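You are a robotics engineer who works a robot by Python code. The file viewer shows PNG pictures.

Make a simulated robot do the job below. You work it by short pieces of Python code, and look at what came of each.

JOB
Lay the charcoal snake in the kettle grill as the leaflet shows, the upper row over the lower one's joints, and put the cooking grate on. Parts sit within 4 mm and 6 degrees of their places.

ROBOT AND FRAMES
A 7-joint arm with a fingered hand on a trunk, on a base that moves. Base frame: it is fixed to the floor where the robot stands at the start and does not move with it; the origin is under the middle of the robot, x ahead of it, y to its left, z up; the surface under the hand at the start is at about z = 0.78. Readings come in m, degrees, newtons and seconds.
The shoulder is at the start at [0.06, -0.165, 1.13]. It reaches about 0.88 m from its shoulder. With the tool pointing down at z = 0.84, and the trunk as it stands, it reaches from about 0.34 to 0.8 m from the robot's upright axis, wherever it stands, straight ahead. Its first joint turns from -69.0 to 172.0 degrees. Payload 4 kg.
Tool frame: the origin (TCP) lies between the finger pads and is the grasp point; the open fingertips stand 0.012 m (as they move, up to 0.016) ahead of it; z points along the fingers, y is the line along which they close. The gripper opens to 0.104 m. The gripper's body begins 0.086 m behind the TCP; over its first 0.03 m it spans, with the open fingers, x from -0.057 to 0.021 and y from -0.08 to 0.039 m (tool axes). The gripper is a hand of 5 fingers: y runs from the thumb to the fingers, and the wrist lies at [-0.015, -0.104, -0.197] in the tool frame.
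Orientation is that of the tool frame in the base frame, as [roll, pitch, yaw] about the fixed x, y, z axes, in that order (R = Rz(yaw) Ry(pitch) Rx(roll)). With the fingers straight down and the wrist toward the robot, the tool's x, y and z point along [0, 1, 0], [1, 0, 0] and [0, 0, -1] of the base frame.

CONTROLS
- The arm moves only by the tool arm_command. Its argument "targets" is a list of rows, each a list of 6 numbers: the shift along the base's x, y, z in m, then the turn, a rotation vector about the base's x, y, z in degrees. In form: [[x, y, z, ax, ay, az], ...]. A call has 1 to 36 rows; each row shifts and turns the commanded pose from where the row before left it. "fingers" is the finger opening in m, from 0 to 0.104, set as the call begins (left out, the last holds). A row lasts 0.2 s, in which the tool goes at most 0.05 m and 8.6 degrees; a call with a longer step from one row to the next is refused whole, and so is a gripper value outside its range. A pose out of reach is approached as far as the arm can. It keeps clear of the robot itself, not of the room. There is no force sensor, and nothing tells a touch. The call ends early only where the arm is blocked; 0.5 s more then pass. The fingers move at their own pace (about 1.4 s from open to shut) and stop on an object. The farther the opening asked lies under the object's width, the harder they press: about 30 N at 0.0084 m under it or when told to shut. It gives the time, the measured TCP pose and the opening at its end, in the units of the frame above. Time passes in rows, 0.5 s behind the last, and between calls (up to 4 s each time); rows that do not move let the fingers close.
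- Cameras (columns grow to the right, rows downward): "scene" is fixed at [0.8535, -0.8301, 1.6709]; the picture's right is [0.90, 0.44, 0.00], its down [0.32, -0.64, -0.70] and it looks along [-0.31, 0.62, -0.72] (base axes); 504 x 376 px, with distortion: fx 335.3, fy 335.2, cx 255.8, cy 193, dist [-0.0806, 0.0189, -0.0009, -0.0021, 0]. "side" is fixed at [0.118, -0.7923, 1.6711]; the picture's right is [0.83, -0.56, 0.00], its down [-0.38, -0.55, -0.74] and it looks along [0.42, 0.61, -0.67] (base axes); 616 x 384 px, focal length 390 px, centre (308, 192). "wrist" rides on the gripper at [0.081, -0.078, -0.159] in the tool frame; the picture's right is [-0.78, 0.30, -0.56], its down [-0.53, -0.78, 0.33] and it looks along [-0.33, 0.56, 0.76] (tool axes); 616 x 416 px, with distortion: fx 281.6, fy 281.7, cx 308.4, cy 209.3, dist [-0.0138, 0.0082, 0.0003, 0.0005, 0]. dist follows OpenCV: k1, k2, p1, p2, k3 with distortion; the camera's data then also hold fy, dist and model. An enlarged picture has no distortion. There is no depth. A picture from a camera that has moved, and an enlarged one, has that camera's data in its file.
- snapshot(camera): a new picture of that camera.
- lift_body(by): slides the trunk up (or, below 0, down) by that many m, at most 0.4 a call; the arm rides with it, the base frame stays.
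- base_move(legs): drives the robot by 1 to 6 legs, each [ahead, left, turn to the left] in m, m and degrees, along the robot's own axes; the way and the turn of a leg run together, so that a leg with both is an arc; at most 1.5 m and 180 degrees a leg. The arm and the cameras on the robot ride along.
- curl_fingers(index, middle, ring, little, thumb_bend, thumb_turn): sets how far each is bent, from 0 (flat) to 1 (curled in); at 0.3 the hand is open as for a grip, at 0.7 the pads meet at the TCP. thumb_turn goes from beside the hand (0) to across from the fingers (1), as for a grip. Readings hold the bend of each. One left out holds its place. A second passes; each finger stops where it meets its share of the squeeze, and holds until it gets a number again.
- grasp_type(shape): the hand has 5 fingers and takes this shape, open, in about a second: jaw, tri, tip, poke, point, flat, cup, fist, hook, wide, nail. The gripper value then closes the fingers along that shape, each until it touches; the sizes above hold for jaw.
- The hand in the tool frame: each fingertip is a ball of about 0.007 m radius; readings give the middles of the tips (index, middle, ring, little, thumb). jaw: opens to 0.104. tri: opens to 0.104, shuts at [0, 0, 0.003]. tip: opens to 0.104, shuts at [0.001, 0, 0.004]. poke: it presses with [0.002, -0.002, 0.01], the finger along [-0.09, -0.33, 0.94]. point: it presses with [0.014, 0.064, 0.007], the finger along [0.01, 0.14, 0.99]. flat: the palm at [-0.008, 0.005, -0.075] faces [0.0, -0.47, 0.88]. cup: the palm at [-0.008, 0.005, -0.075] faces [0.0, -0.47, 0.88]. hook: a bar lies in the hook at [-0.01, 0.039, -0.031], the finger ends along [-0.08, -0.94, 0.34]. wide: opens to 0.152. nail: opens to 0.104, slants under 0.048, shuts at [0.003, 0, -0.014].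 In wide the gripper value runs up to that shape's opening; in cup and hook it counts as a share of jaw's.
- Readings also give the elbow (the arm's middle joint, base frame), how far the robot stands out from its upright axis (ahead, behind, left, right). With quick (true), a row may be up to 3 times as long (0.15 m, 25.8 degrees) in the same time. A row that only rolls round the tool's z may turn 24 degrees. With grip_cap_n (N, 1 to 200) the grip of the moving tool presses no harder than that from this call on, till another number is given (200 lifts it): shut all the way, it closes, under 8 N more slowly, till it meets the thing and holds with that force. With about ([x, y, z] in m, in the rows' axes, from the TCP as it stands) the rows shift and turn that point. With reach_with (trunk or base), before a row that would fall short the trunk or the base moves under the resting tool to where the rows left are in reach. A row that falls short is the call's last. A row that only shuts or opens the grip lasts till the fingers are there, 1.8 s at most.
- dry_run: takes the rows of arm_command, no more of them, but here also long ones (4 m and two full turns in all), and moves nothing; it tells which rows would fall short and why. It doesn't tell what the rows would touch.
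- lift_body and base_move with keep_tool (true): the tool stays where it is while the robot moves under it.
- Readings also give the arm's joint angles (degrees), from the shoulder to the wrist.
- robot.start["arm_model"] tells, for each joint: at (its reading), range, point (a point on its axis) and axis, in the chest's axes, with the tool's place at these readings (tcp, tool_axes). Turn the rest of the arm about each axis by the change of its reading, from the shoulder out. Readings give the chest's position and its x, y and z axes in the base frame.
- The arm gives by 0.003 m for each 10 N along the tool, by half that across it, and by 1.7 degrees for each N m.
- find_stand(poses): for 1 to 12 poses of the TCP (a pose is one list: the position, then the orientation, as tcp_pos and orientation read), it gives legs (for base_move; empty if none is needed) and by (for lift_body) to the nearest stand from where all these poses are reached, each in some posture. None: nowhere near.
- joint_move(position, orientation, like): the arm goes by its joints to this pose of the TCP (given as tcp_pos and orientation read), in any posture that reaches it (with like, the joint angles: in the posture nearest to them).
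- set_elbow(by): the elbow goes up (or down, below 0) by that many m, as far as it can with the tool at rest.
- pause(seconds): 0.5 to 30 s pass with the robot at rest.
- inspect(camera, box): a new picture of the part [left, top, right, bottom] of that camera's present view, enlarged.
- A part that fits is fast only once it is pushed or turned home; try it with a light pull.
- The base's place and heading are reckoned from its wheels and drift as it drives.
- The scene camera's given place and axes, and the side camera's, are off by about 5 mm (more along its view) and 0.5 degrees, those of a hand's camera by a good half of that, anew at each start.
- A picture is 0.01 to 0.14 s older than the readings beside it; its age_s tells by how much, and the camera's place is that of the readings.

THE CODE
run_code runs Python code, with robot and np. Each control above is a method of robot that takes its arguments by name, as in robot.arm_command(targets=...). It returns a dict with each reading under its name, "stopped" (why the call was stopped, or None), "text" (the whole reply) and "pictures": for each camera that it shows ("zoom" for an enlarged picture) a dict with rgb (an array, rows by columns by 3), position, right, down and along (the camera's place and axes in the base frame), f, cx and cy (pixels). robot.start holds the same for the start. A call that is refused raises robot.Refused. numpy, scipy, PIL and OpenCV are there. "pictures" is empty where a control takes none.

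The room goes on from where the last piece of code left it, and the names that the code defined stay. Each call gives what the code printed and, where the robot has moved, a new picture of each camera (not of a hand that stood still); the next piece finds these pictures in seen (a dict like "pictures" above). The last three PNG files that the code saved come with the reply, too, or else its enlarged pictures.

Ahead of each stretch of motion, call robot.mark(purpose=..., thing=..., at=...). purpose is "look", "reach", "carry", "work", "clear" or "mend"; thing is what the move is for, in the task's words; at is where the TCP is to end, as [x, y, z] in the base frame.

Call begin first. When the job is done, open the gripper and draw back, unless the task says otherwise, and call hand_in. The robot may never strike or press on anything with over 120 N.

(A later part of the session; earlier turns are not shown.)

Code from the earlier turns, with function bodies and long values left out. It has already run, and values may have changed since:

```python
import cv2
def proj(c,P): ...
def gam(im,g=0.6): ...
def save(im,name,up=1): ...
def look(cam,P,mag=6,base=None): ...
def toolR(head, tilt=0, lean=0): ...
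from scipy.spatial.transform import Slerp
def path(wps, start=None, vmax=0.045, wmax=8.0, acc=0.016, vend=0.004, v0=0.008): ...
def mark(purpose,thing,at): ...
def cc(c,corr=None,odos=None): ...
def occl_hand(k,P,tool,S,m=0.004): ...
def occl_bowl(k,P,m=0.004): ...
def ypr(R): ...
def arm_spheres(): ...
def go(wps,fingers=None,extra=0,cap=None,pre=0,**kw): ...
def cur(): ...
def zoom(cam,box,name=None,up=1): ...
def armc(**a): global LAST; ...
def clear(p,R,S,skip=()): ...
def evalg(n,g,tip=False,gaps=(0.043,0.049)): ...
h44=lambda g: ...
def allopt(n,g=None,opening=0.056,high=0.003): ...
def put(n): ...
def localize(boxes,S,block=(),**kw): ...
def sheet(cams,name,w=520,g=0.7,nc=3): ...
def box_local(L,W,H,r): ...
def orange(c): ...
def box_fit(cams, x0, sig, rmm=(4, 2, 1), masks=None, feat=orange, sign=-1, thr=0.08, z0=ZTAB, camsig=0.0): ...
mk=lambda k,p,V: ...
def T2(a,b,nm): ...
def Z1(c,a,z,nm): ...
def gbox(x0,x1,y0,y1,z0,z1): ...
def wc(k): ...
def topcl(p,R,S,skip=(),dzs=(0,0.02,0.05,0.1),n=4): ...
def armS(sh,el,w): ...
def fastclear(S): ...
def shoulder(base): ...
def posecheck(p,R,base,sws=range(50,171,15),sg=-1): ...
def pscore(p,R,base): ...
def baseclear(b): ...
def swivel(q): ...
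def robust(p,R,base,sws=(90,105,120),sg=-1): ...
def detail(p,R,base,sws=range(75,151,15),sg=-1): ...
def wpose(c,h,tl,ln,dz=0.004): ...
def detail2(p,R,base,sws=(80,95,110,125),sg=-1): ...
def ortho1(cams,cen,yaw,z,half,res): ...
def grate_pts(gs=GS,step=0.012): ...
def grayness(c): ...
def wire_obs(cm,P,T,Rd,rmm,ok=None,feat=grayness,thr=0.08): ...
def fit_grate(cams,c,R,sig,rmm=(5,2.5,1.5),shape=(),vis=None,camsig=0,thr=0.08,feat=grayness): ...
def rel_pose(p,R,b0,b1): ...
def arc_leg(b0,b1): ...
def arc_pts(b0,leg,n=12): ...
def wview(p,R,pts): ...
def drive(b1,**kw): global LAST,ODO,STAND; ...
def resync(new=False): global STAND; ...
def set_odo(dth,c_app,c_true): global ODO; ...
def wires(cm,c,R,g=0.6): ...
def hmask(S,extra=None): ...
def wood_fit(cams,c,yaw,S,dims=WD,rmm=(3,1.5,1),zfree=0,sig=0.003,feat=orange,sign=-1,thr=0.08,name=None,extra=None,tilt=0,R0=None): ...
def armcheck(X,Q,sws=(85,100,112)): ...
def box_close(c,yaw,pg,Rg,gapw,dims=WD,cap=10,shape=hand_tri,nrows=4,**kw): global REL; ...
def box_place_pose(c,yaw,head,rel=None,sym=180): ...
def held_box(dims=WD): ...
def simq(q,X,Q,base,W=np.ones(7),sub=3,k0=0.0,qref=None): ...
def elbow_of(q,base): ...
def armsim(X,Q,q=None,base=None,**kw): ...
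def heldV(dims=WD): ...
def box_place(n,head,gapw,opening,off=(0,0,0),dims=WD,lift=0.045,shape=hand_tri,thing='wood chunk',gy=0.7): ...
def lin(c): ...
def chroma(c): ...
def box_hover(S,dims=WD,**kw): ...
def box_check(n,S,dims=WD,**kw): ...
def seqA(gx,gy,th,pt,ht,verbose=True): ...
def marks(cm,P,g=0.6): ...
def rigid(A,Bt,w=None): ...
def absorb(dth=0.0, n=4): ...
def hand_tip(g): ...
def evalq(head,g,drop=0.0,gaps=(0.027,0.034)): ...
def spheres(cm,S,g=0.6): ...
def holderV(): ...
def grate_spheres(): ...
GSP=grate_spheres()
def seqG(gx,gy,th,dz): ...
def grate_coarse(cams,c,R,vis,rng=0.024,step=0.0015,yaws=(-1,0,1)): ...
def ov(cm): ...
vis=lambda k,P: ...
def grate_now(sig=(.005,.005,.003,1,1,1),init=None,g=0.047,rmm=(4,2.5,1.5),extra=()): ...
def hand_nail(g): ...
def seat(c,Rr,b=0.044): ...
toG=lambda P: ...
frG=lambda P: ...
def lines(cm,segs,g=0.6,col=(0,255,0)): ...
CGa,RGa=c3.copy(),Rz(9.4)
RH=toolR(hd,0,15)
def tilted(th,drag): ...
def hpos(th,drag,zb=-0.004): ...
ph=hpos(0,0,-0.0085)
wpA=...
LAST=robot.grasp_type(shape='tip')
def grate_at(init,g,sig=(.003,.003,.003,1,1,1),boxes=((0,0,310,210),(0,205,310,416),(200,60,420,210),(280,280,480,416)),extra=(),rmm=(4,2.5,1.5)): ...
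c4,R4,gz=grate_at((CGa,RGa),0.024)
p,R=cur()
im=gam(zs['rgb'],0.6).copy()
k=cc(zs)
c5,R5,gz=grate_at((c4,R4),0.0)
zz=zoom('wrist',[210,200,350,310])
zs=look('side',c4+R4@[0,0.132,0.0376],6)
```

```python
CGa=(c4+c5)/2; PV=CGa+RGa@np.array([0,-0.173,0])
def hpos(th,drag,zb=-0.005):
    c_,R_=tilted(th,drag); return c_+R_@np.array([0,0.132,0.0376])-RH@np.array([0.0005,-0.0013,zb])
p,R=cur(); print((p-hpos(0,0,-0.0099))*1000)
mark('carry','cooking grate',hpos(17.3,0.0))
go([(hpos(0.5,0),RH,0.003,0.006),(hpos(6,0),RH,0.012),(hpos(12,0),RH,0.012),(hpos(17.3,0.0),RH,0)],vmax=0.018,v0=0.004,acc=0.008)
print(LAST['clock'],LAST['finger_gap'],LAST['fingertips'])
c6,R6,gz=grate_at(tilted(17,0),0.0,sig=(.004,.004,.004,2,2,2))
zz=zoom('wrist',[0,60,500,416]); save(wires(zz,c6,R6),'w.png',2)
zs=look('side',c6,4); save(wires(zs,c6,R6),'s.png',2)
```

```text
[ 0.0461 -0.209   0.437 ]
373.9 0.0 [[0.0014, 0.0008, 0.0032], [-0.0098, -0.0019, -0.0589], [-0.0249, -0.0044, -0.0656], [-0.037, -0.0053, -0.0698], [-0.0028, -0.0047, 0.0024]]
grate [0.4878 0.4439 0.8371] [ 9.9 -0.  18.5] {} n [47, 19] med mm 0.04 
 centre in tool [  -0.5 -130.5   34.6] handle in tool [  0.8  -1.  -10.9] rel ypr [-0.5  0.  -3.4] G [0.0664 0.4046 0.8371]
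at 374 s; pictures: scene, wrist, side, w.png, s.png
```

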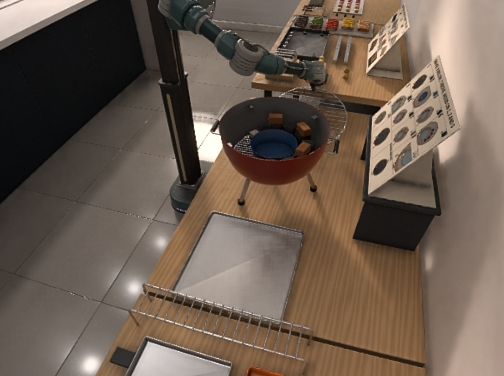

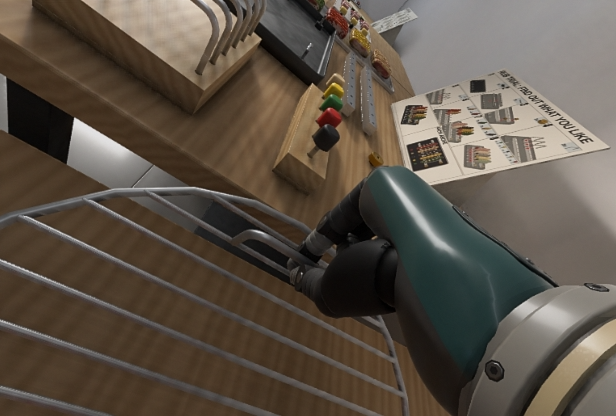

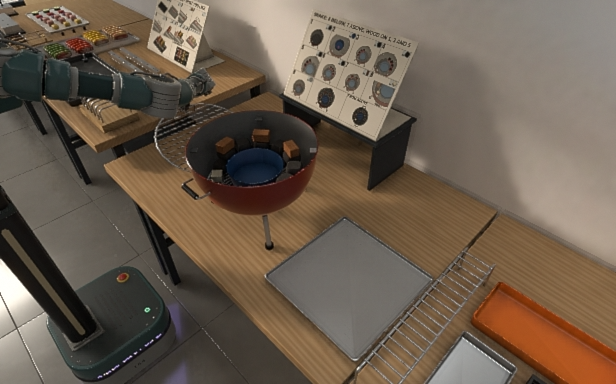

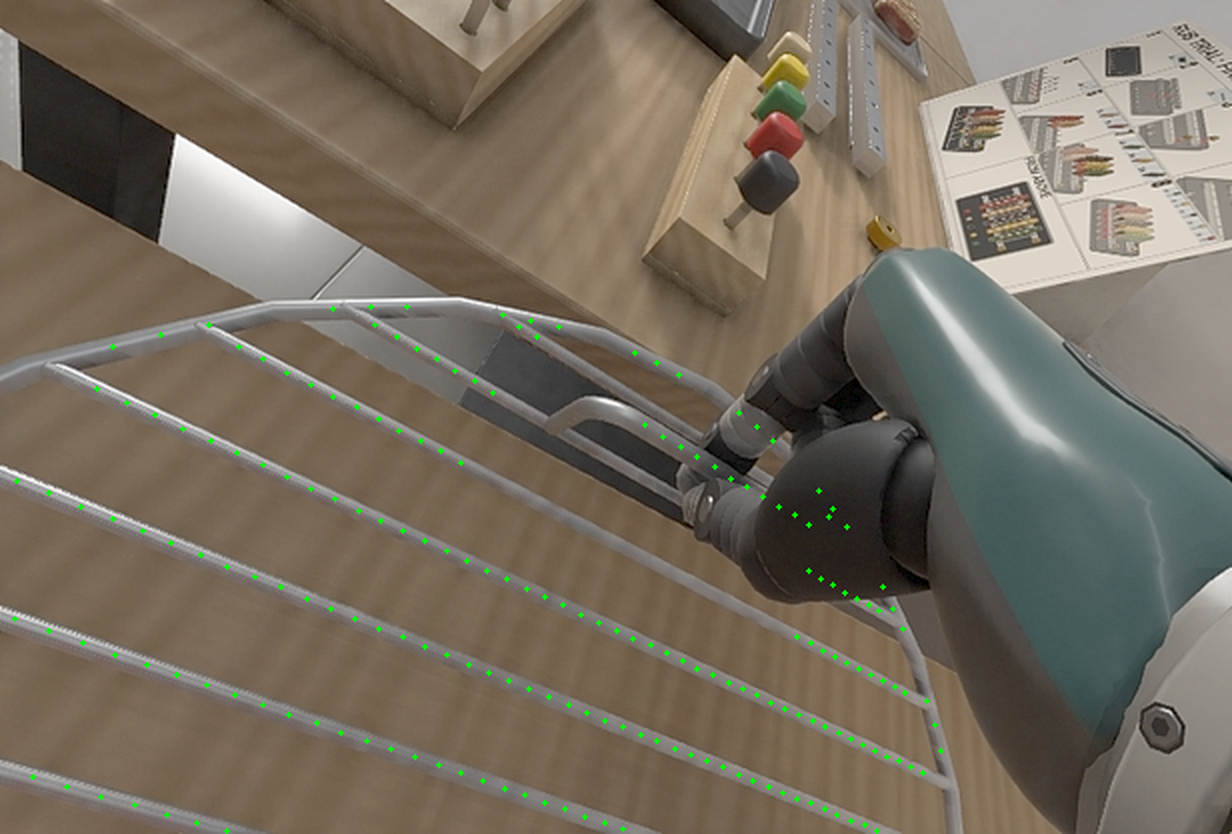

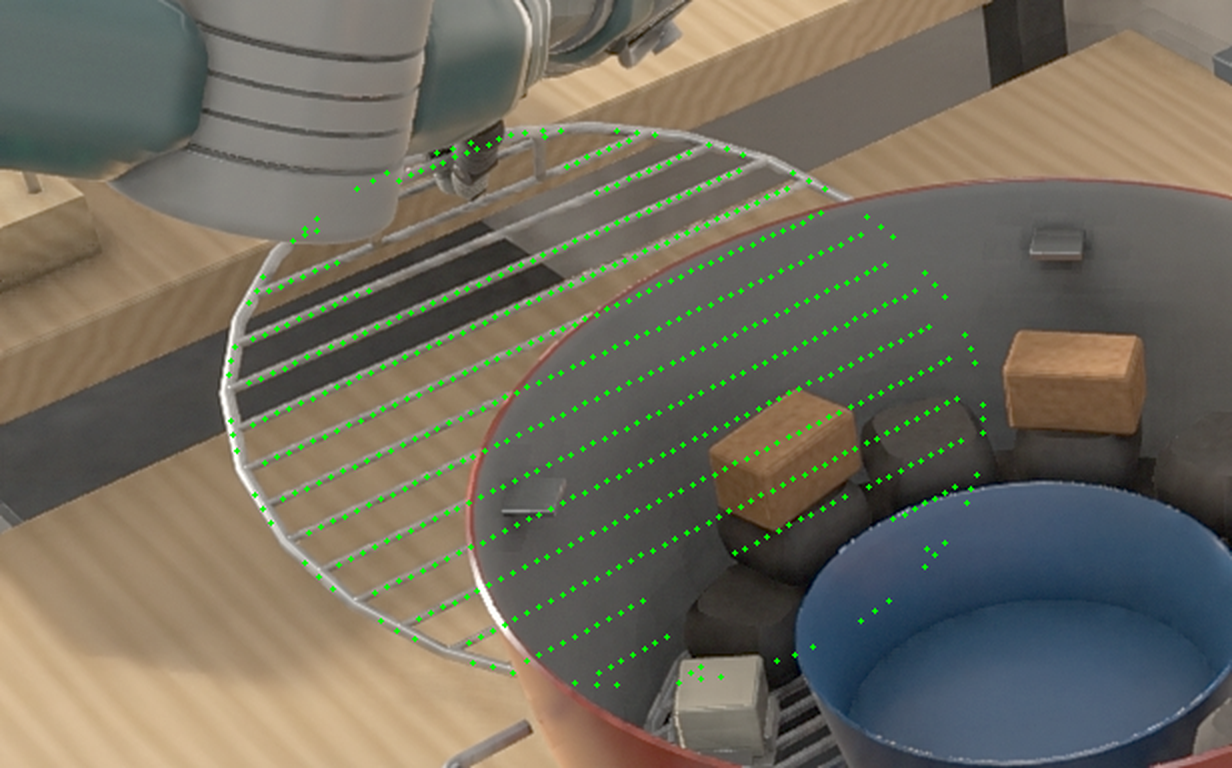

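```python
def hpos(th,drag,zb=-0.0109):
    c_,R_=tilted(th,drag); return c_+R_@np.array([0,0.132,0.0376])-RH@np.array([0.0008,-0.001,zb])
p,R=cur(); print((p-hpos(18.5,0))*1000)
pe=hpos(14.25,0.048)
mark('carry','cooking grate',pe)
go([(hpos(17.3,0.048),RH,0.008),(hpos(15.5,0.048),RH,0,0.008),(pe,RH,0,0.003)],vmax=0.013,v0=0.004,acc=0.006,vend=0.002)
print(LAST['clock'],LAST['finger_gap'],LAST['fingertips'])
c7,R7,gz=grate_at(tilted(14.6,0.048),0.0,sig=(.004,.004,.004,2,2,2))
print('chord underside',toG(c7+R7@[0,0.148,-0.003]),'apex',toG(c7+R7@[0,0.176,0]),'pivot',toG(c7+R7@[0,-0.173,0]))
zz=zoom('wrist',[0,60,500,416]); save(wires(zz,c7,R7),'w.png',2)
zs=look('side',c7+[0,0.05,0],4); save(gam(zs['rgb'],0.6),'s.png',2)
zs=look('scene',c7+[0.03,0.1,0],5); save(gam(zs['rgb'],0.6),'sc.png',2)
```

```text
[-0.7726  0.9096  0.2184]
t 376.2 q [62.8, 10.0, -89.3, 51.0, 125.6, -43.1, -77.9] elb [0.3098, 0.2286, 1.1606]
376.2 0.0 [[0.0014, 0.0008, 0.0032], [-0.0098, -0.0019, -0.0589], [-0.0249, -0.0044, -0.0656], [-0.037, -0.0053, -0.0698], [-0.0041, -0.0041, 0.0023]]
grate [0.4814 0.4948 0.8253] [10.7 -0.4 14.3] {} n [45, 20] med mm 0.08 
 centre in tool [  -1.5 -133.    24.4] handle in tool [  1.6  -0.6 -11.6] rel ypr [-1.3 -0.   0.7] G [0.0692 0.4557 0.8253]
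chord underside [0.0681 0.5999 0.8589] apex [0.0679 0.6263 0.8688] pivot [0.0705 0.2881 0.7825]
at 376 s; pictures: scene, wrist, side, w.png, s.png, sc.png
```

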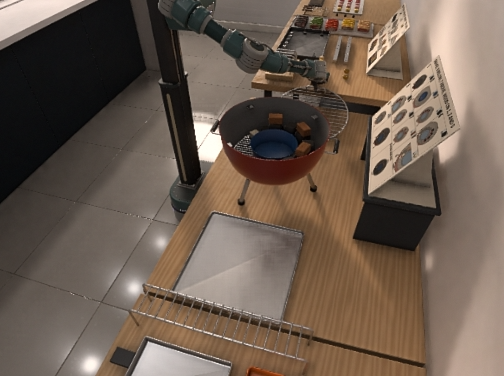

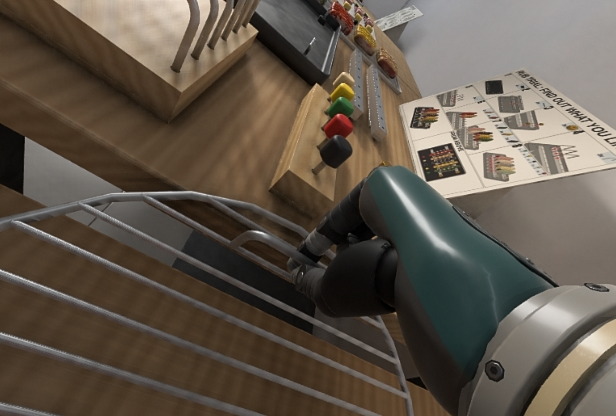

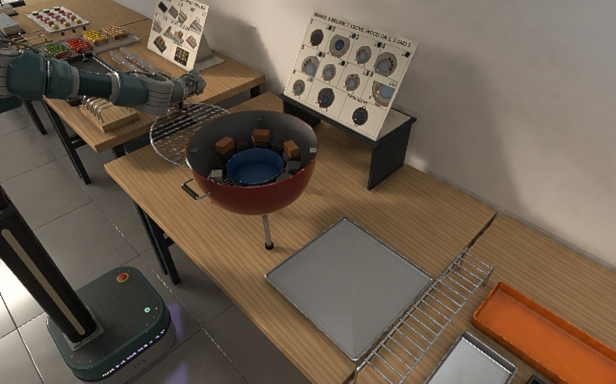

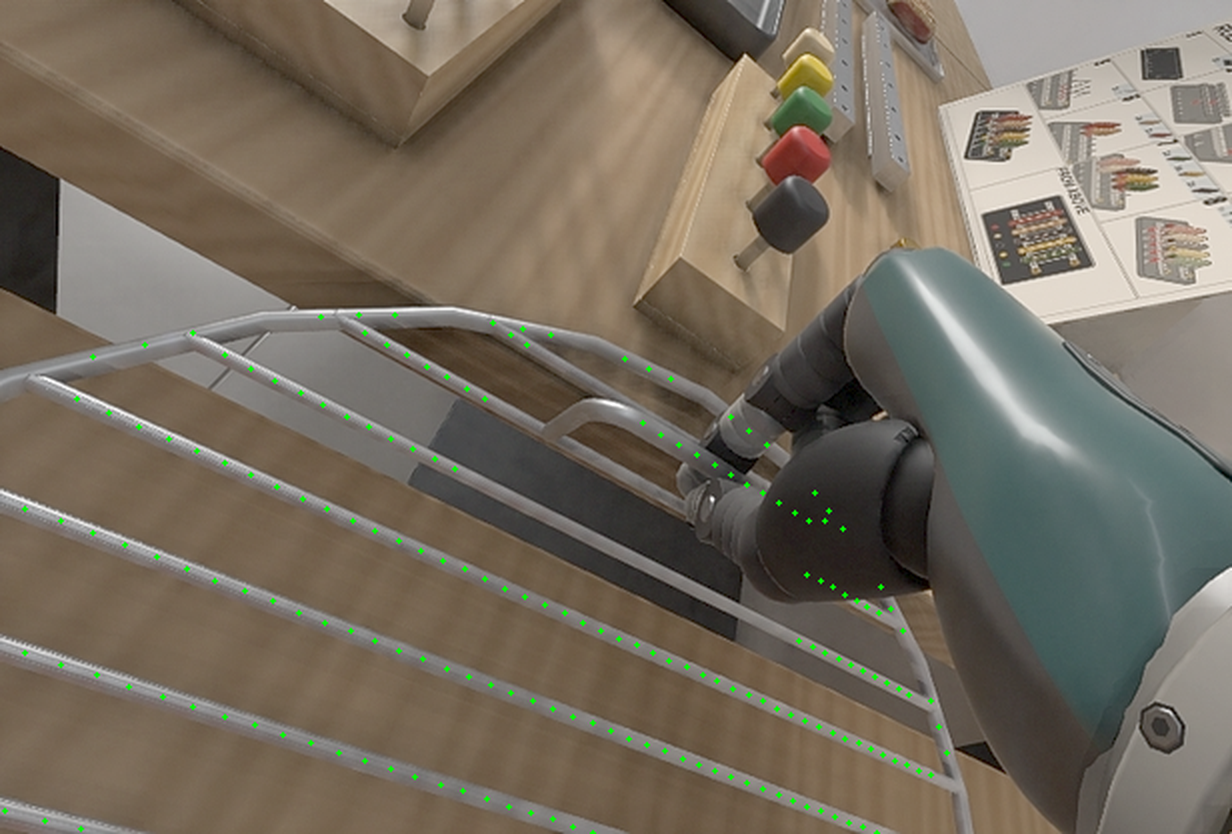

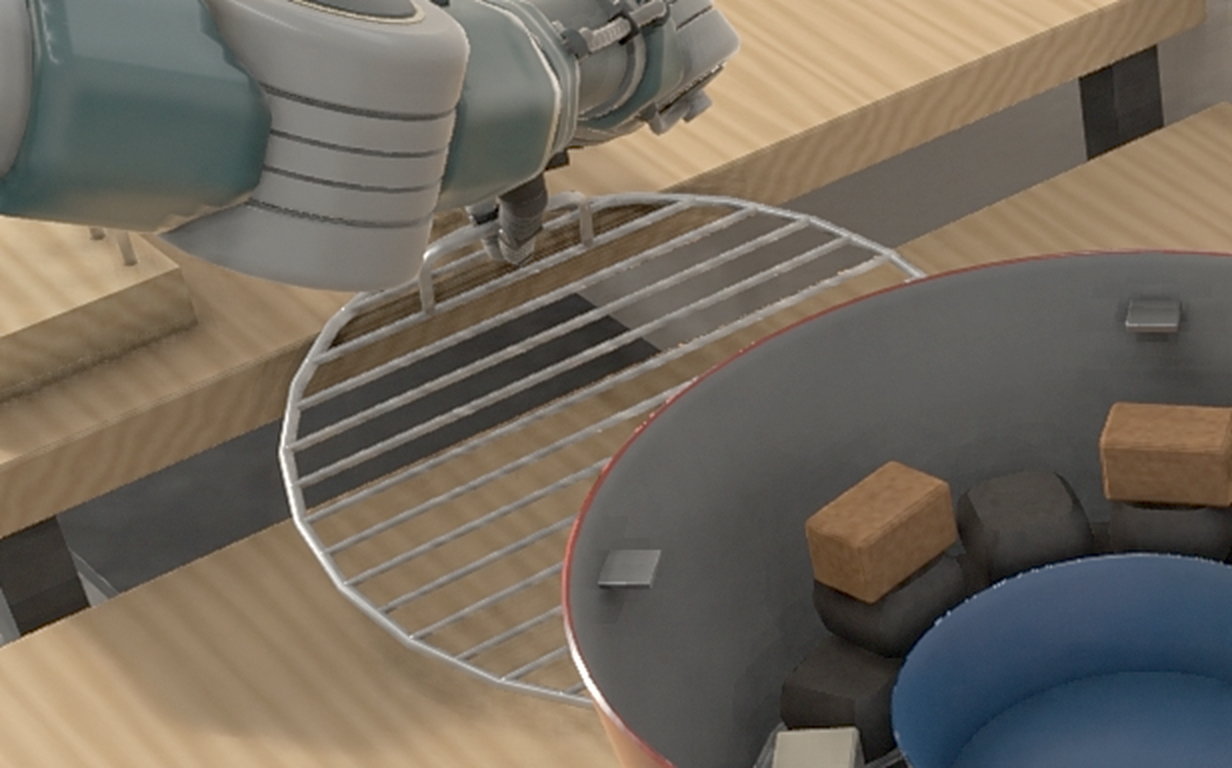

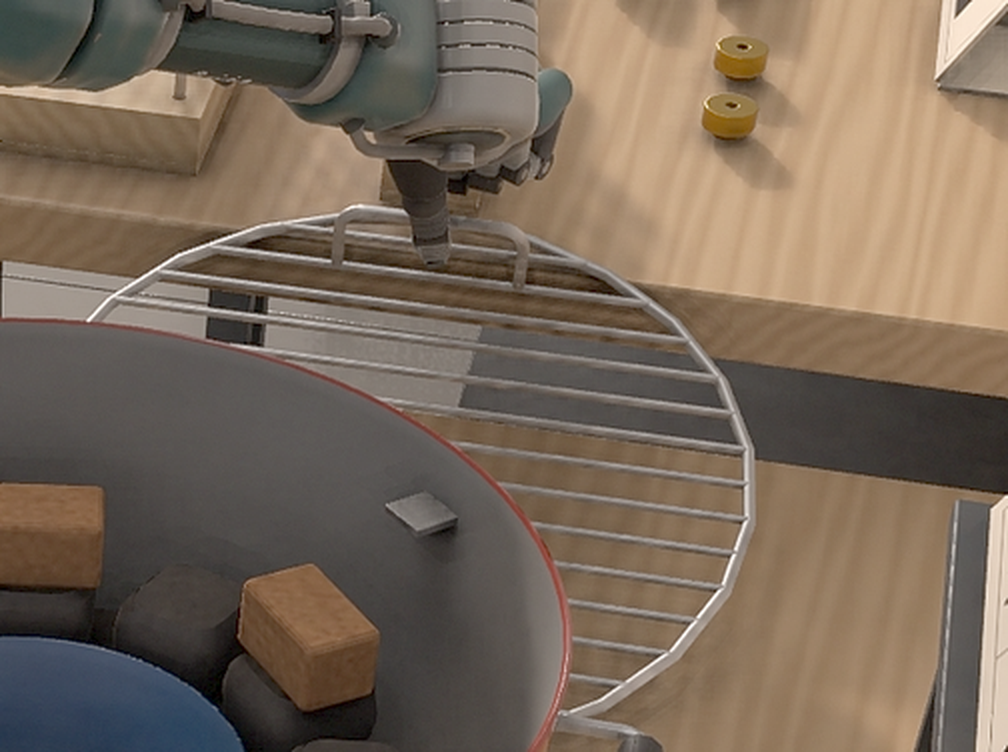

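```python
p,R=cur(); print(LAST['tcp_pos'])
armc(targets=[[0,0,-0.002,0,0,0],[0,0,-0.002,0,0,0]])
print(LAST['tcp_pos'],LAST['clock'],LAST['finger_gap'],LAST['fingertips'])
c8,R8,gz=grate_at((c7,R7),0.0,sig=(.004,.004,.004,2,2,2))
print('chord underside',toG(c8+R8@[0,0.148,-0.003]),'apex',toG(c8+R8@[0,0.176,0]),'pivot',toG(c8+R8@[0,-0.173,0]))
zs2=look('scene',c7+[0.03,0.1,0],5); 
a=gam(zs['rgb'],0.6); b=gam(zs2['rgb'],0.6); save(np.dstack([a[...,1],b[...,1],b[...,1]]),'sc.png',2)
```

```text
[0.464, 0.6097, 0.8832]
[0.464, 0.609, 0.8821] 377.1 0.0 [[0.0014, 0.0008, 0.0032], [-0.0098, -0.0019, -0.0589], [-0.0249, -0.0044, -0.0656], [-0.037, -0.0053, -0.0698], [-0.0039, -0.0025, 0.003]]
grate [0.4815 0.4947 0.8231] [10.8 -0.3 14.3] {} n [45, 20] med mm 0.08 
 centre in tool [  -1.5 -132.7   22.8] handle in tool [  1.6  -0.3 -13.2] rel ypr [-1.4  0.1  0.7] G [0.0692 0.4556 0.8231]
chord underside [0.068  0.5998 0.8567] apex [0.0678 0.6262 0.8665] pivot [0.0706 0.288  0.7804]
at 377 s; pictures: scene, wrist, side, sc.png
```

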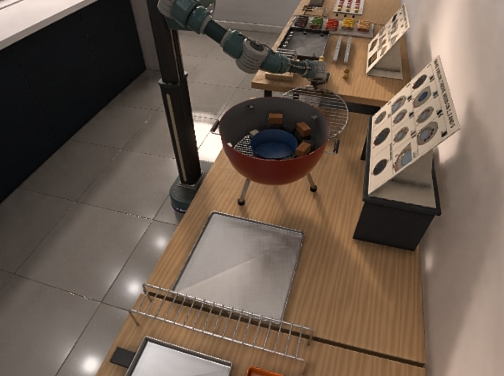

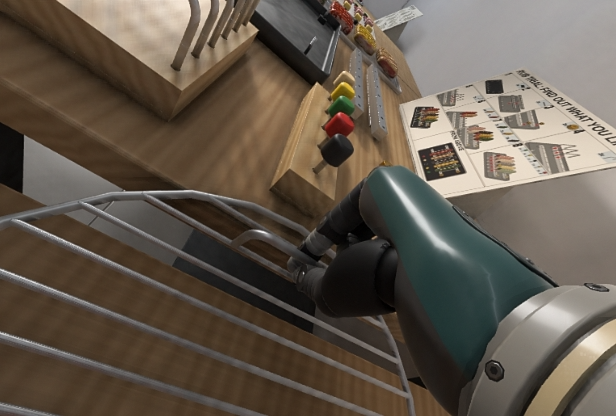

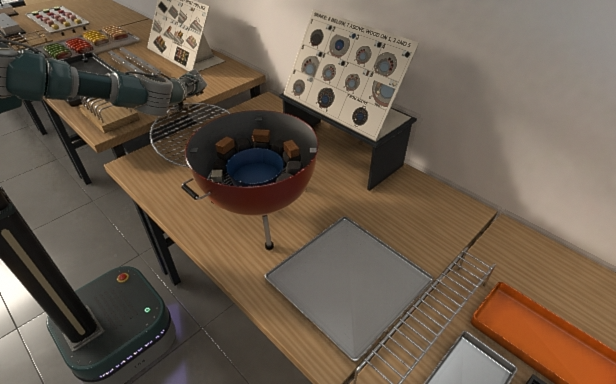

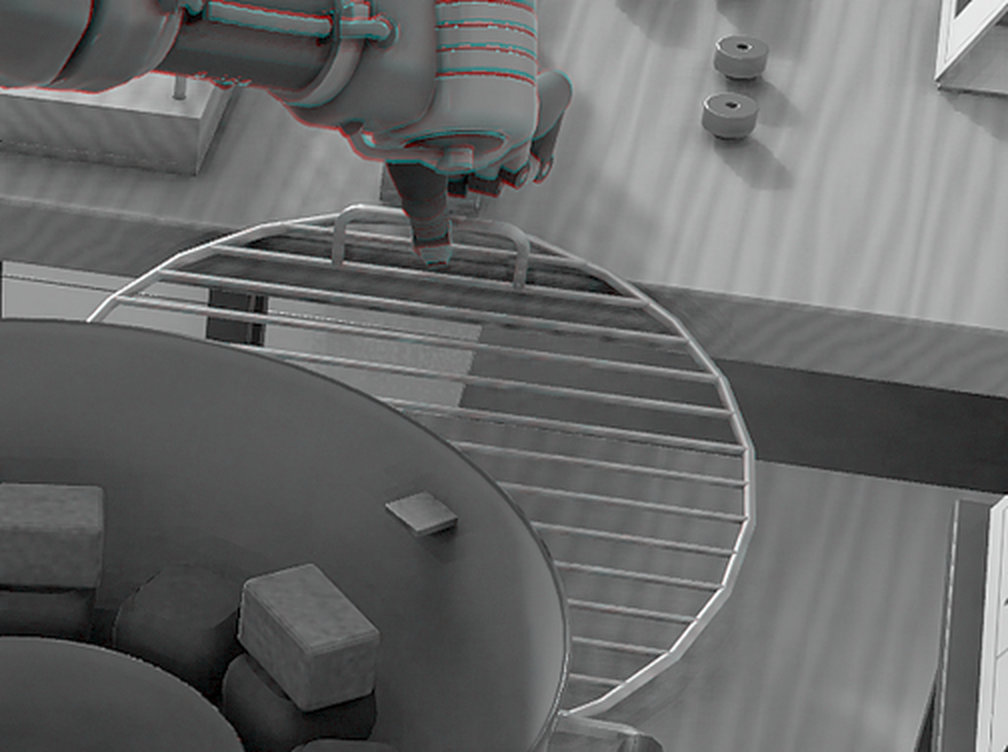

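```python
CGa=np.array([c8[0],c8[1],0.825]); RGa=R8.copy()
RC=RGa@toolR(90)
def gpos(zb,c=None,Rr=None):
    c=CGa if c is None else c; Rr=RGa if Rr is None else Rr
    return c+Rr@np.array([0,0.011,0.0011])-(Rr@toolR(90))@np.array([0,0,zb])
p,R=cur(); phov=gpos(0.020)
wp=[(p-R[:,2]*0.036,R,0.012,0.02),(gpos(0.058)+RGa[:,1]*0.035,RC,0.025),(phov,RC,0,0.02)]
X,Q=path(wp); print(len(X),armsim(X,Q))
GP_=GSP if np.ndim(GSP)==2 else None; print(np.shape(GSP))
def gclear(p,R,S,c=None,Rr=None):
    c=CGa if c is None else c; Rr=RGa if Rr is None else Rr
    P=p+S[:,:3]@R.T; G=c+GSP[:,:3]@Rr.T; return (np.linalg.norm(P[:,None]-G[None],axis=2)-S[:,3:4]-GSP[None,:,3]).min()
t=np.linspace(0,len(X)-1,2*len(X)-1)
for tt in t:
    x=np.array([np.interp(tt,np.arange(len(X)),X[:,k]) for k in range(3)]); Rm=Slerp(np.arange(len(X)),Q)(tt).as_matrix(); g=min(0.072,0.074*0.2*(tt+2)*0.9)
    print(tt,round(g,3),round(gclear(x,Rm,hand_tip(g))*1000,1),{k:round(v*1000) for k,v in clear(x,Rm,hand_tip(g),()).items() if k in('nbtable','pegs','bowl')})
print([round(gclear(gpos(z),RC,hand_tip(0.072))*1000,1) for z in (0.02,0.01,0.003,0,-0.003,-0.005,-0.008,-0.012)])
```

```text
9 arm clear 35 at 8, margin 32 (j2), sw 81..84 end 83, q [59.0, 21.0, -85.0, 51.0, 129.0, -51.0, -90.0]
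(94, 4)
0.0 0.027 4.0 {'bowl': 194, 'nbtable': 12, 'pegs': 18}
0.5 0.033 10.8 {'bowl': 192, 'nbtable': 20, 'pegs': 20}
1.0 0.04 16.6 {'bowl': 191, 'nbtable': 28, 'pegs': 20}
1.5 0.047 19.0 {'bowl': 187, 'nbtable': 38, 'pegs': 23}
2.0 0.053 23.5 {'bowl': 185, 'nbtable': 47, 'pegs': 25}
2.5 0.06 15.7 {'bowl': 172, 'nbtable': 47, 'pegs': 37}
3.0 0.067 10.3 {'bowl': 159, 'nbtable': 48, 'pegs': 49}
3.5 0.072 8.6 {'bowl': 143, 'nbtable': 52, 'pegs': 63}
4.0 0.072 18.0 {'bowl': 127, 'nbtable': 60, 'pegs': 79}
4.5 0.072 26.0 {'bowl': 117, 'nbtable': 64, 'pegs': 89}
5.0 0.072 35.5 {'bowl': 107, 'nbtable': 71, 'pegs': 99}
5.5 0.072 41.9 {'bowl': 101, 'nbtable': 73, 'pegs': 105}
6.0 0.072 48.3 {'bowl': 95, 'nbtable': 77, 'pegs': 111}
6.5 0.072 53.2 {'bowl': 91, 'nbtable': 80, 'pegs': 116}
7.0 0.072 58.8 {'bowl': 88, 'nbtable': 84, 'pegs': 120}
7.5 0.072 61.9 {'bowl': 86, 'nbtable': 86, 'pegs': 122}
8.0 0.072 65.2 {'bowl': 84, 'nbtable': 88, 'pegs': 124}
[np.float64(65.2), np.float64(65.3), np.float64(65.3), np.float64(65.4), np.float64(65.4), np.float64(65.4), np.float64(65.6), np.float64(66.1)]
at 377 s; pictures: none, as the robot has not moved
```

```python
def barclear(p,R,S,c,Rr):
    P=(p+S[:,:3]@R.T-c)@Rr; ys=np.arange(-7,8)*0.022
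    d=np.hypot(P[:,1:2]-ys[None],P[:,2:3]-0.0011)-S[:,3:4]-0.002
    return {int(k-7):round(float(d[:,k].min())*1000,1) for k in (5,6,9,10)}
for z in (0.02,0.01,0.003,0,-0.003,-0.005,-0.008,-0.012): print(z,barclear(gpos(z),RC,hand_tip(0.072),CGa,RGa))
wp=[(p-R[:,2]*0.042,R,0.012,0.02),(gpos(0.066)+RGa[:,1]*0.035,RC,0.025),(phov,RC,0,0.02)]
mark('reach','cooking grate',phov)
go(wp,fingers=0.072,pre=2)
print(LAST['clock'],LAST['finger_gap'],LAST['fingertips'])
B4=((0,60,310,270),(0,205,310,416),(200,40,420,195),(280,315,430,416))
c9,R9,gz=grate_at((CGa,RGa),0.072,boxes=B4)
def seat4(c,Rr):
    p,R=cur(); ft=np.array(LAST['fingertips']); out=[]
    for j,s,b in ((0,1,0.044),(4,-1,-0.022)):
        tip=p+R@ft[j]; d=Rr.T@(tip-c)-[0,b,0.0011]; out.append(('x %.1f out %.1f above %.1f'%(d[0]*1000,s*d[1]*1000,d[2]*1000)))
    print('seat index:',out[0],'| thumb:',out[1],'gap',LAST['finger_gap'])
seat4(c9,R9)
zz=zoom('wrist',[0,60,500,416]); save(wires(zz,c9,R9),'w.png',2)
zs2=look('scene',c7+[0.03,0.1,0],5); b=gam(zs2['rgb'],0.6); save(np.dstack([a[...,1],b[...,1],b[...,1]]),'sc.png',2)
```

```text
0.02 {-2: 11.0, -1: 9.9, 2: 10.3, 3: 11.4}
0.01 {-2: 4.1, -1: 2.4, 2: 2.9, 3: 4.6}
0.003 {-2: 2.1, -1: 0.2, 2: 1.0, 3: 2.9}
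0 {-2: 1.4, -1: 0.6, 2: 1.5, 3: 2.1}
-0.003 {-2: 0.8, -1: 0.7, 2: 1.4, 3: 1.7}
-0.005 {-2: 0.5, -1: 0.9, 2: 1.8, 3: 1.2}
-0.008 {-2: -0.2, -1: 1.2, 2: 1.7, 3: 0.8}
-0.012 {-2: -1.0, -1: 1.5, 2: 2.0, 3: 0.0}
t 381.2 q [58.9, 21.2, -86.4, 51.7, 129.7, -49.9, -90.8] elb [0.2974, 0.1617, 1.1476]
381.2 0.0746 [[-0.0001, 0.0424, 0.0035], [-0.0088, -0.0046, -0.047], [-0.0254, -0.0069, -0.0551], [-0.0371, -0.0076, -0.063], [-0.0007, -0.0439, 0.0029]]
grate [0.4836 0.4955 0.8249] [10.9 -0.  14.3] {} n [61, 60, 17, 20] med mm 0.08 
 centre in tool [ -2.8 -10.5  21.5] handle in tool [ -2.9 121.6 -16. ] rel ypr [-0.   0.3  0.1] G [0.0715 0.4561 0.8249]
seat index: x -2.7 out 8.8 above 16.9 | thumb: x -2.2 out 11.5 above 17.4 gap 0.0746
at 381 s; pictures: scene, wrist, side, w.png, sc.png
```

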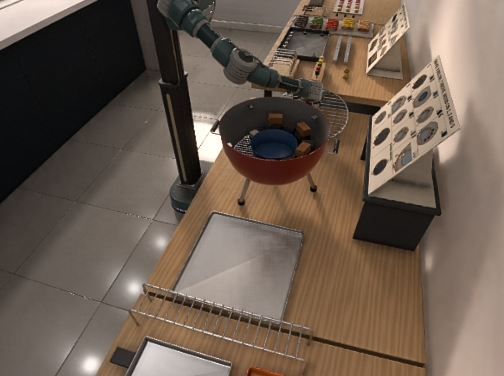

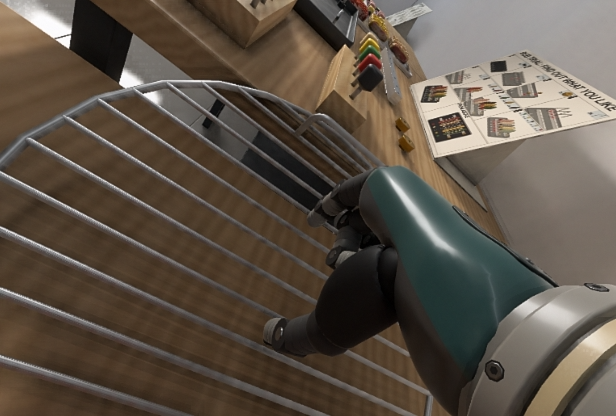

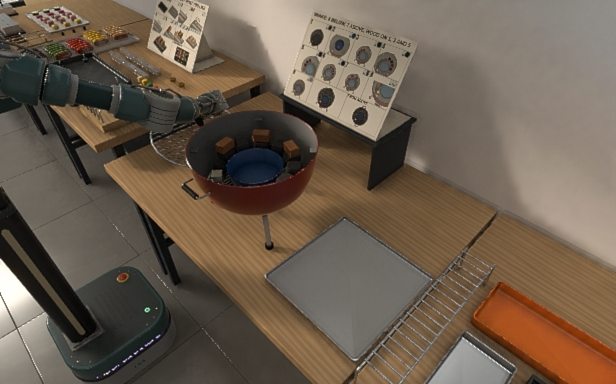

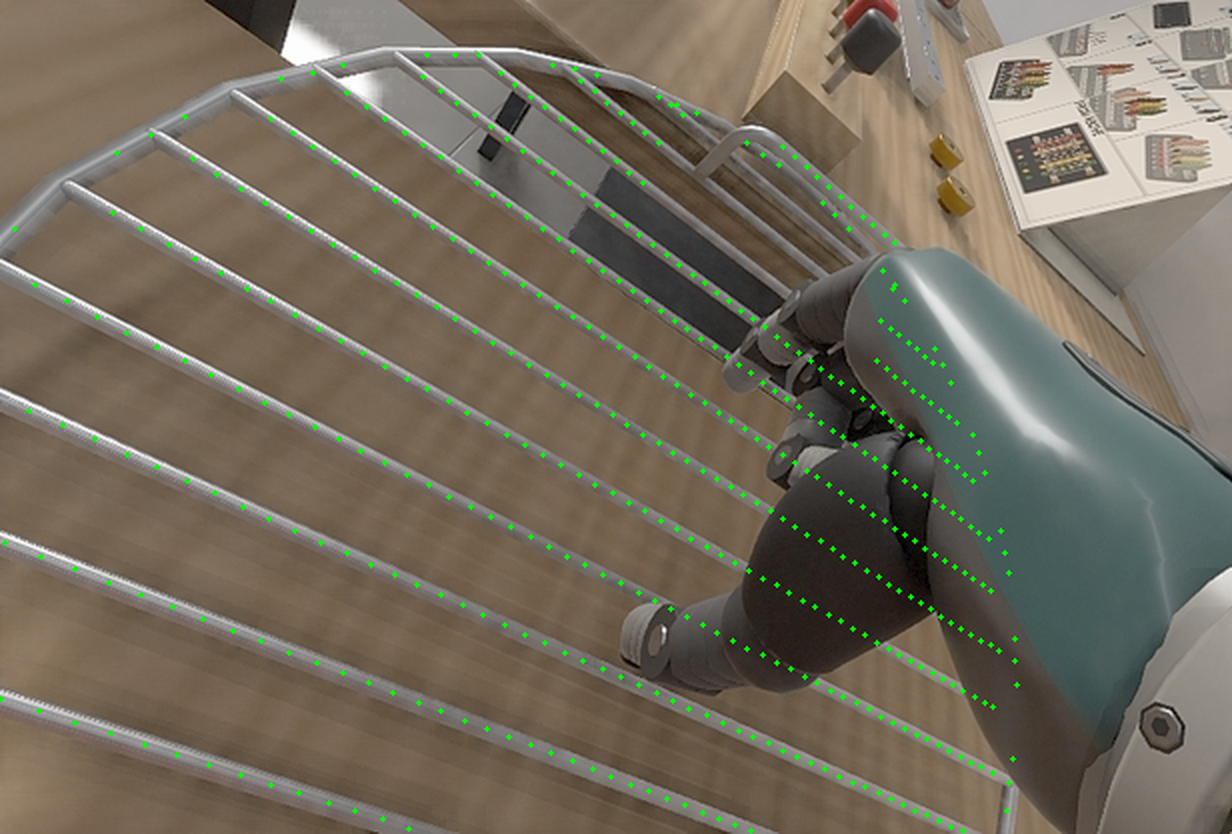

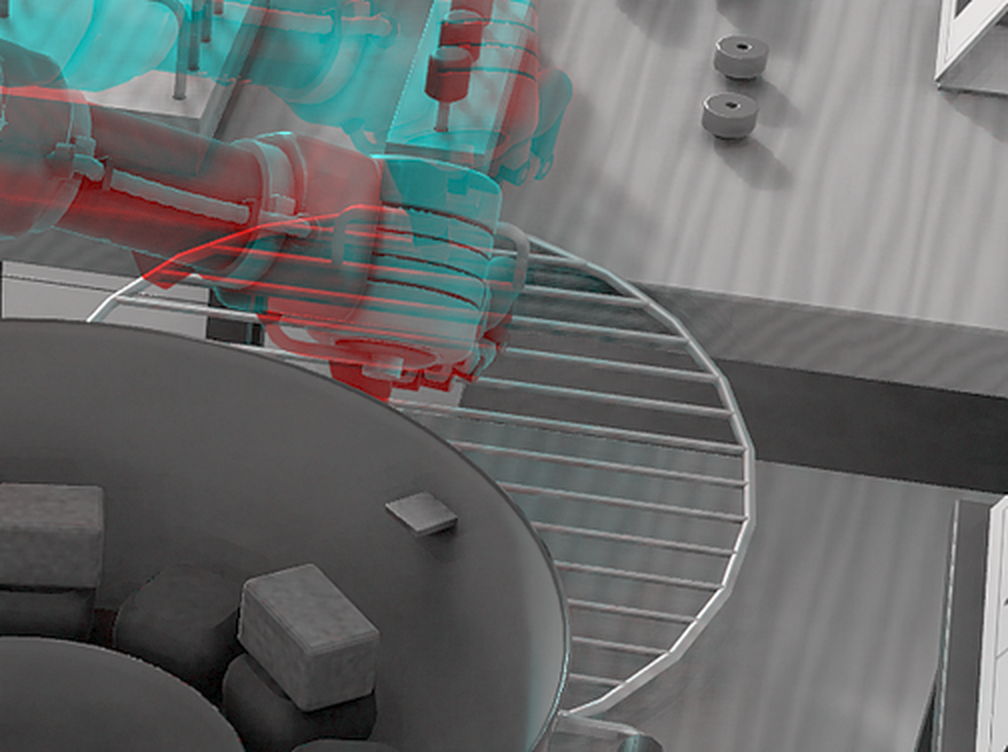

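```python
CGa,RGa=c9.copy(),R9.copy(); p,R=cur()
d0=R9@np.array([0.0024,0.0008,-0.006]); d1=R9@np.array([0.0024,0.0008,-0.0247])
Rn=R9@toolR(90)
mark('reach','cooking grate',p+d1)
go([(p+d0,Rn,0.002,0.006),(p+d1,Rn,0,0.007)],v0=0.004,vend=0.003)
print(LAST['clock'],LAST['finger_gap'],LAST['fingertips'])
c10,R10,gz=grate_at((CGa,RGa),0.072,boxes=B4); seat4(c10,R10)
w=zoom('wrist',[220,140,420,390]); save(gam(w['rgb'],0.6),'w.png',1.5)
zs2=look('scene',c7+[0.03,0.1,0],5); b=gam(zs2['rgb'],0.6); save(np.dstack([a[...,1],b[...,1],b[...,1]]),'sc.png',2)
```

```text
382.4 0.0739 [[-0.0001, 0.0424, 0.0035], [-0.0088, -0.0046, -0.047], [-0.0254, -0.0069, -0.0551], [-0.0371, -0.0076, -0.063], [0.0005, -0.0431, 0.0025]]
grate [0.4829 0.496  0.8242] [10.7 -0.1 14.5] {} n [59, 43, 36, 12] med mm 0.08 
 centre in tool [  0.1 -10.8  -2.4] handle in tool [ -0.4 121.1 -40.2] rel ypr [ 0.2 -0.2 -0.1] G [0.0709 0.4567 0.8242]
seat index: x -0.1 out 9.2 above -7.1 | thumb: x -0.3 out 10.3 above -5.9 gap 0.0739
at 382 s; pictures: scene, wrist, side, w.png, sc.png
```

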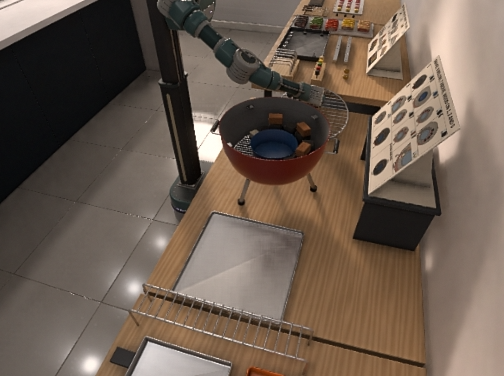

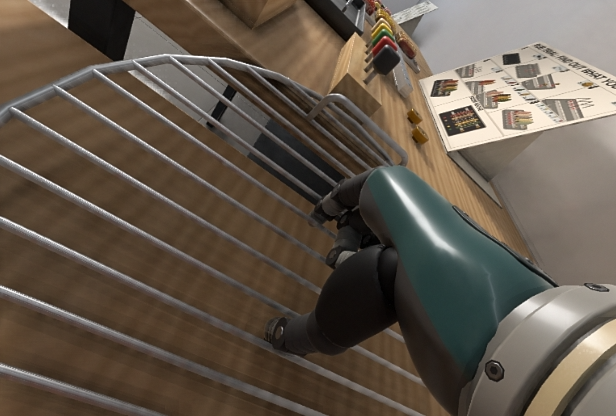

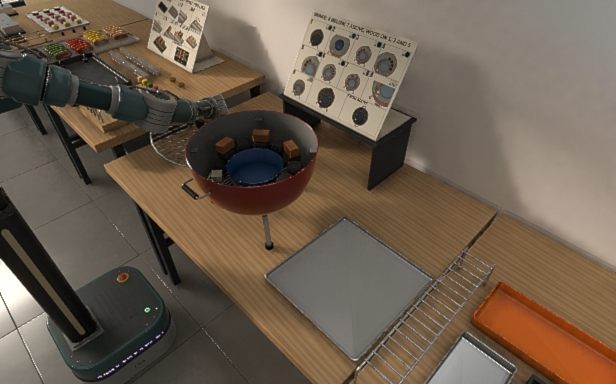

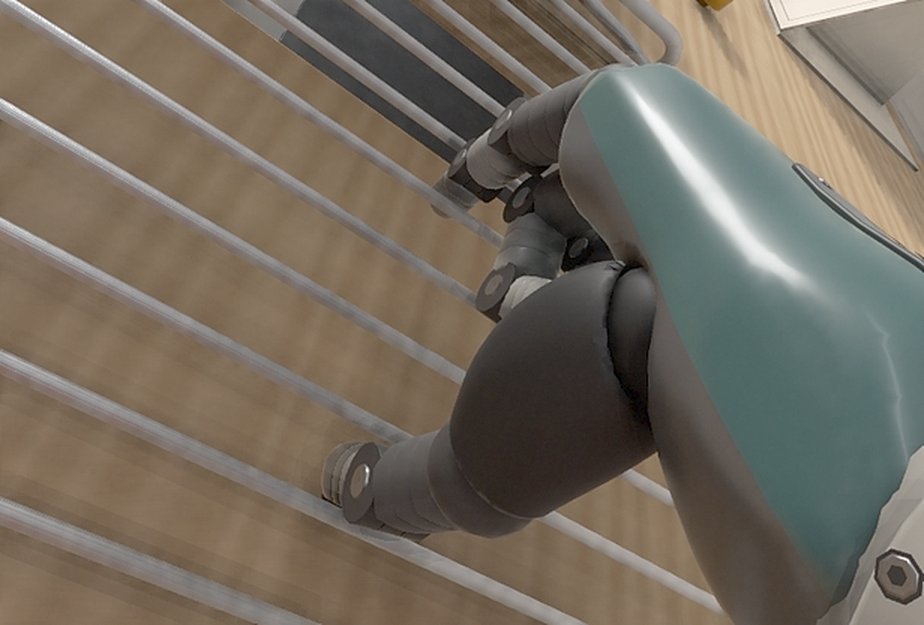

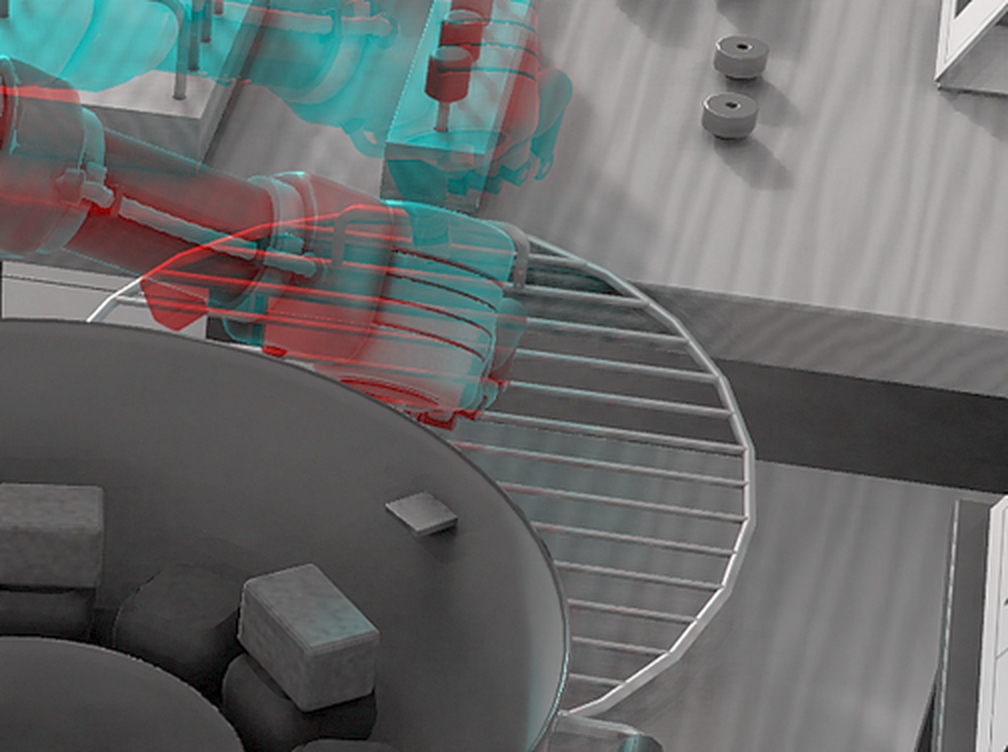

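```python
armc(targets=[[0]*6],fingers=0.055,grip_cap_n=28)
print(LAST['clock'],LAST['finger_gap'],LAST['fingertips'])
c11,R11,gz=grate_at((c10,R10),0.068,boxes=B4); seat4(c11,R11)
p,R=cur(); ft=np.array(LAST['fingertips']); dep=[(R11.T@(p+R@ft[j]-c11))[2]-0.0011 for j in (0,4)]
if max(dep)<-0.003:
    mark('carry','cooking grate',p+[0,0,0.012])
    armc(targets=[[0,0,0.002,0,0,0],[0,0,0.004,0,0,0],[0,0,0.004,0,0,0],[0,0,0.003,0,0,0]])
    print(LAST['clock'],LAST['tcp_pos'],LAST['finger_gap'],LAST['fingertips'])
    c12,R12,gz=grate_at((c11+[0,0,0.011],R11),0.068,boxes=B4,sig=(.003,.003,.004,3,3,2)); seat4(c12,R12)
    zz=zoom('wrist',[0,30,500,416]); save(wires(zz,c12,R12),'w.png',2)
zs2=look('scene',c7+[0.03,0.1,0],5); b=gam(zs2['rgb'],0.6); save(np.dstack([a[...,1],b[...,1],b[...,1]]),'sc.png',2)
```

```text
384.3 0.0579 [[-0.0001, 0.0363, 0.0033], [-0.0097, -0.0039, -0.0566], [-0.0249, -0.0064, -0.0639], [-0.0363, -0.0065, -0.0695], [-0.0002, -0.0378, 0.0029]]
grate [0.4903 0.4966 0.8269] [11.2  2.3 15.7] {} n [53, 41, 34, 14] med mm 0.08 
 centre in tool [ -7.3 -11.1  -5.1] handle in tool [ -9.8 120.1 -45.6] rel ypr [ 0.4  2.2 -1.3] G [0.0783 0.4559 0.8269]
seat index: x -7.2 out 3.1 above -10.8 | thumb: x -6.6 out 5.0 above -8.8 gap 0.0579
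386.4 [0.485, 0.5011, 0.8378] 0.0564 [[0.0, 0.0341, 0.004], [-0.0091, -0.0029, -0.0582], [-0.0253, -0.0046, -0.065], [-0.0369, -0.0063, -0.0701], [-0.0002, -0.0378, 0.0029]]
grate [0.4933 0.4926 0.8477] [ 9.5  0.4 11.5] {} n [20, 35, 16, 7] med mm 0.4 
 centre in tool [ -9.5 -13.4 -13.8] handle in tool [-13.1 120.2 -44.9] rel ypr [1.6 0.  2.8] G [0.0805 0.4515 0.8477]
seat index: x -10.8 out 4.1 above -16.6 | thumb: x -8.6 out 1.7 above -19.0 gap 0.0564
at 386 s; pictures: scene, wrist, side, w.png, sc.png
```

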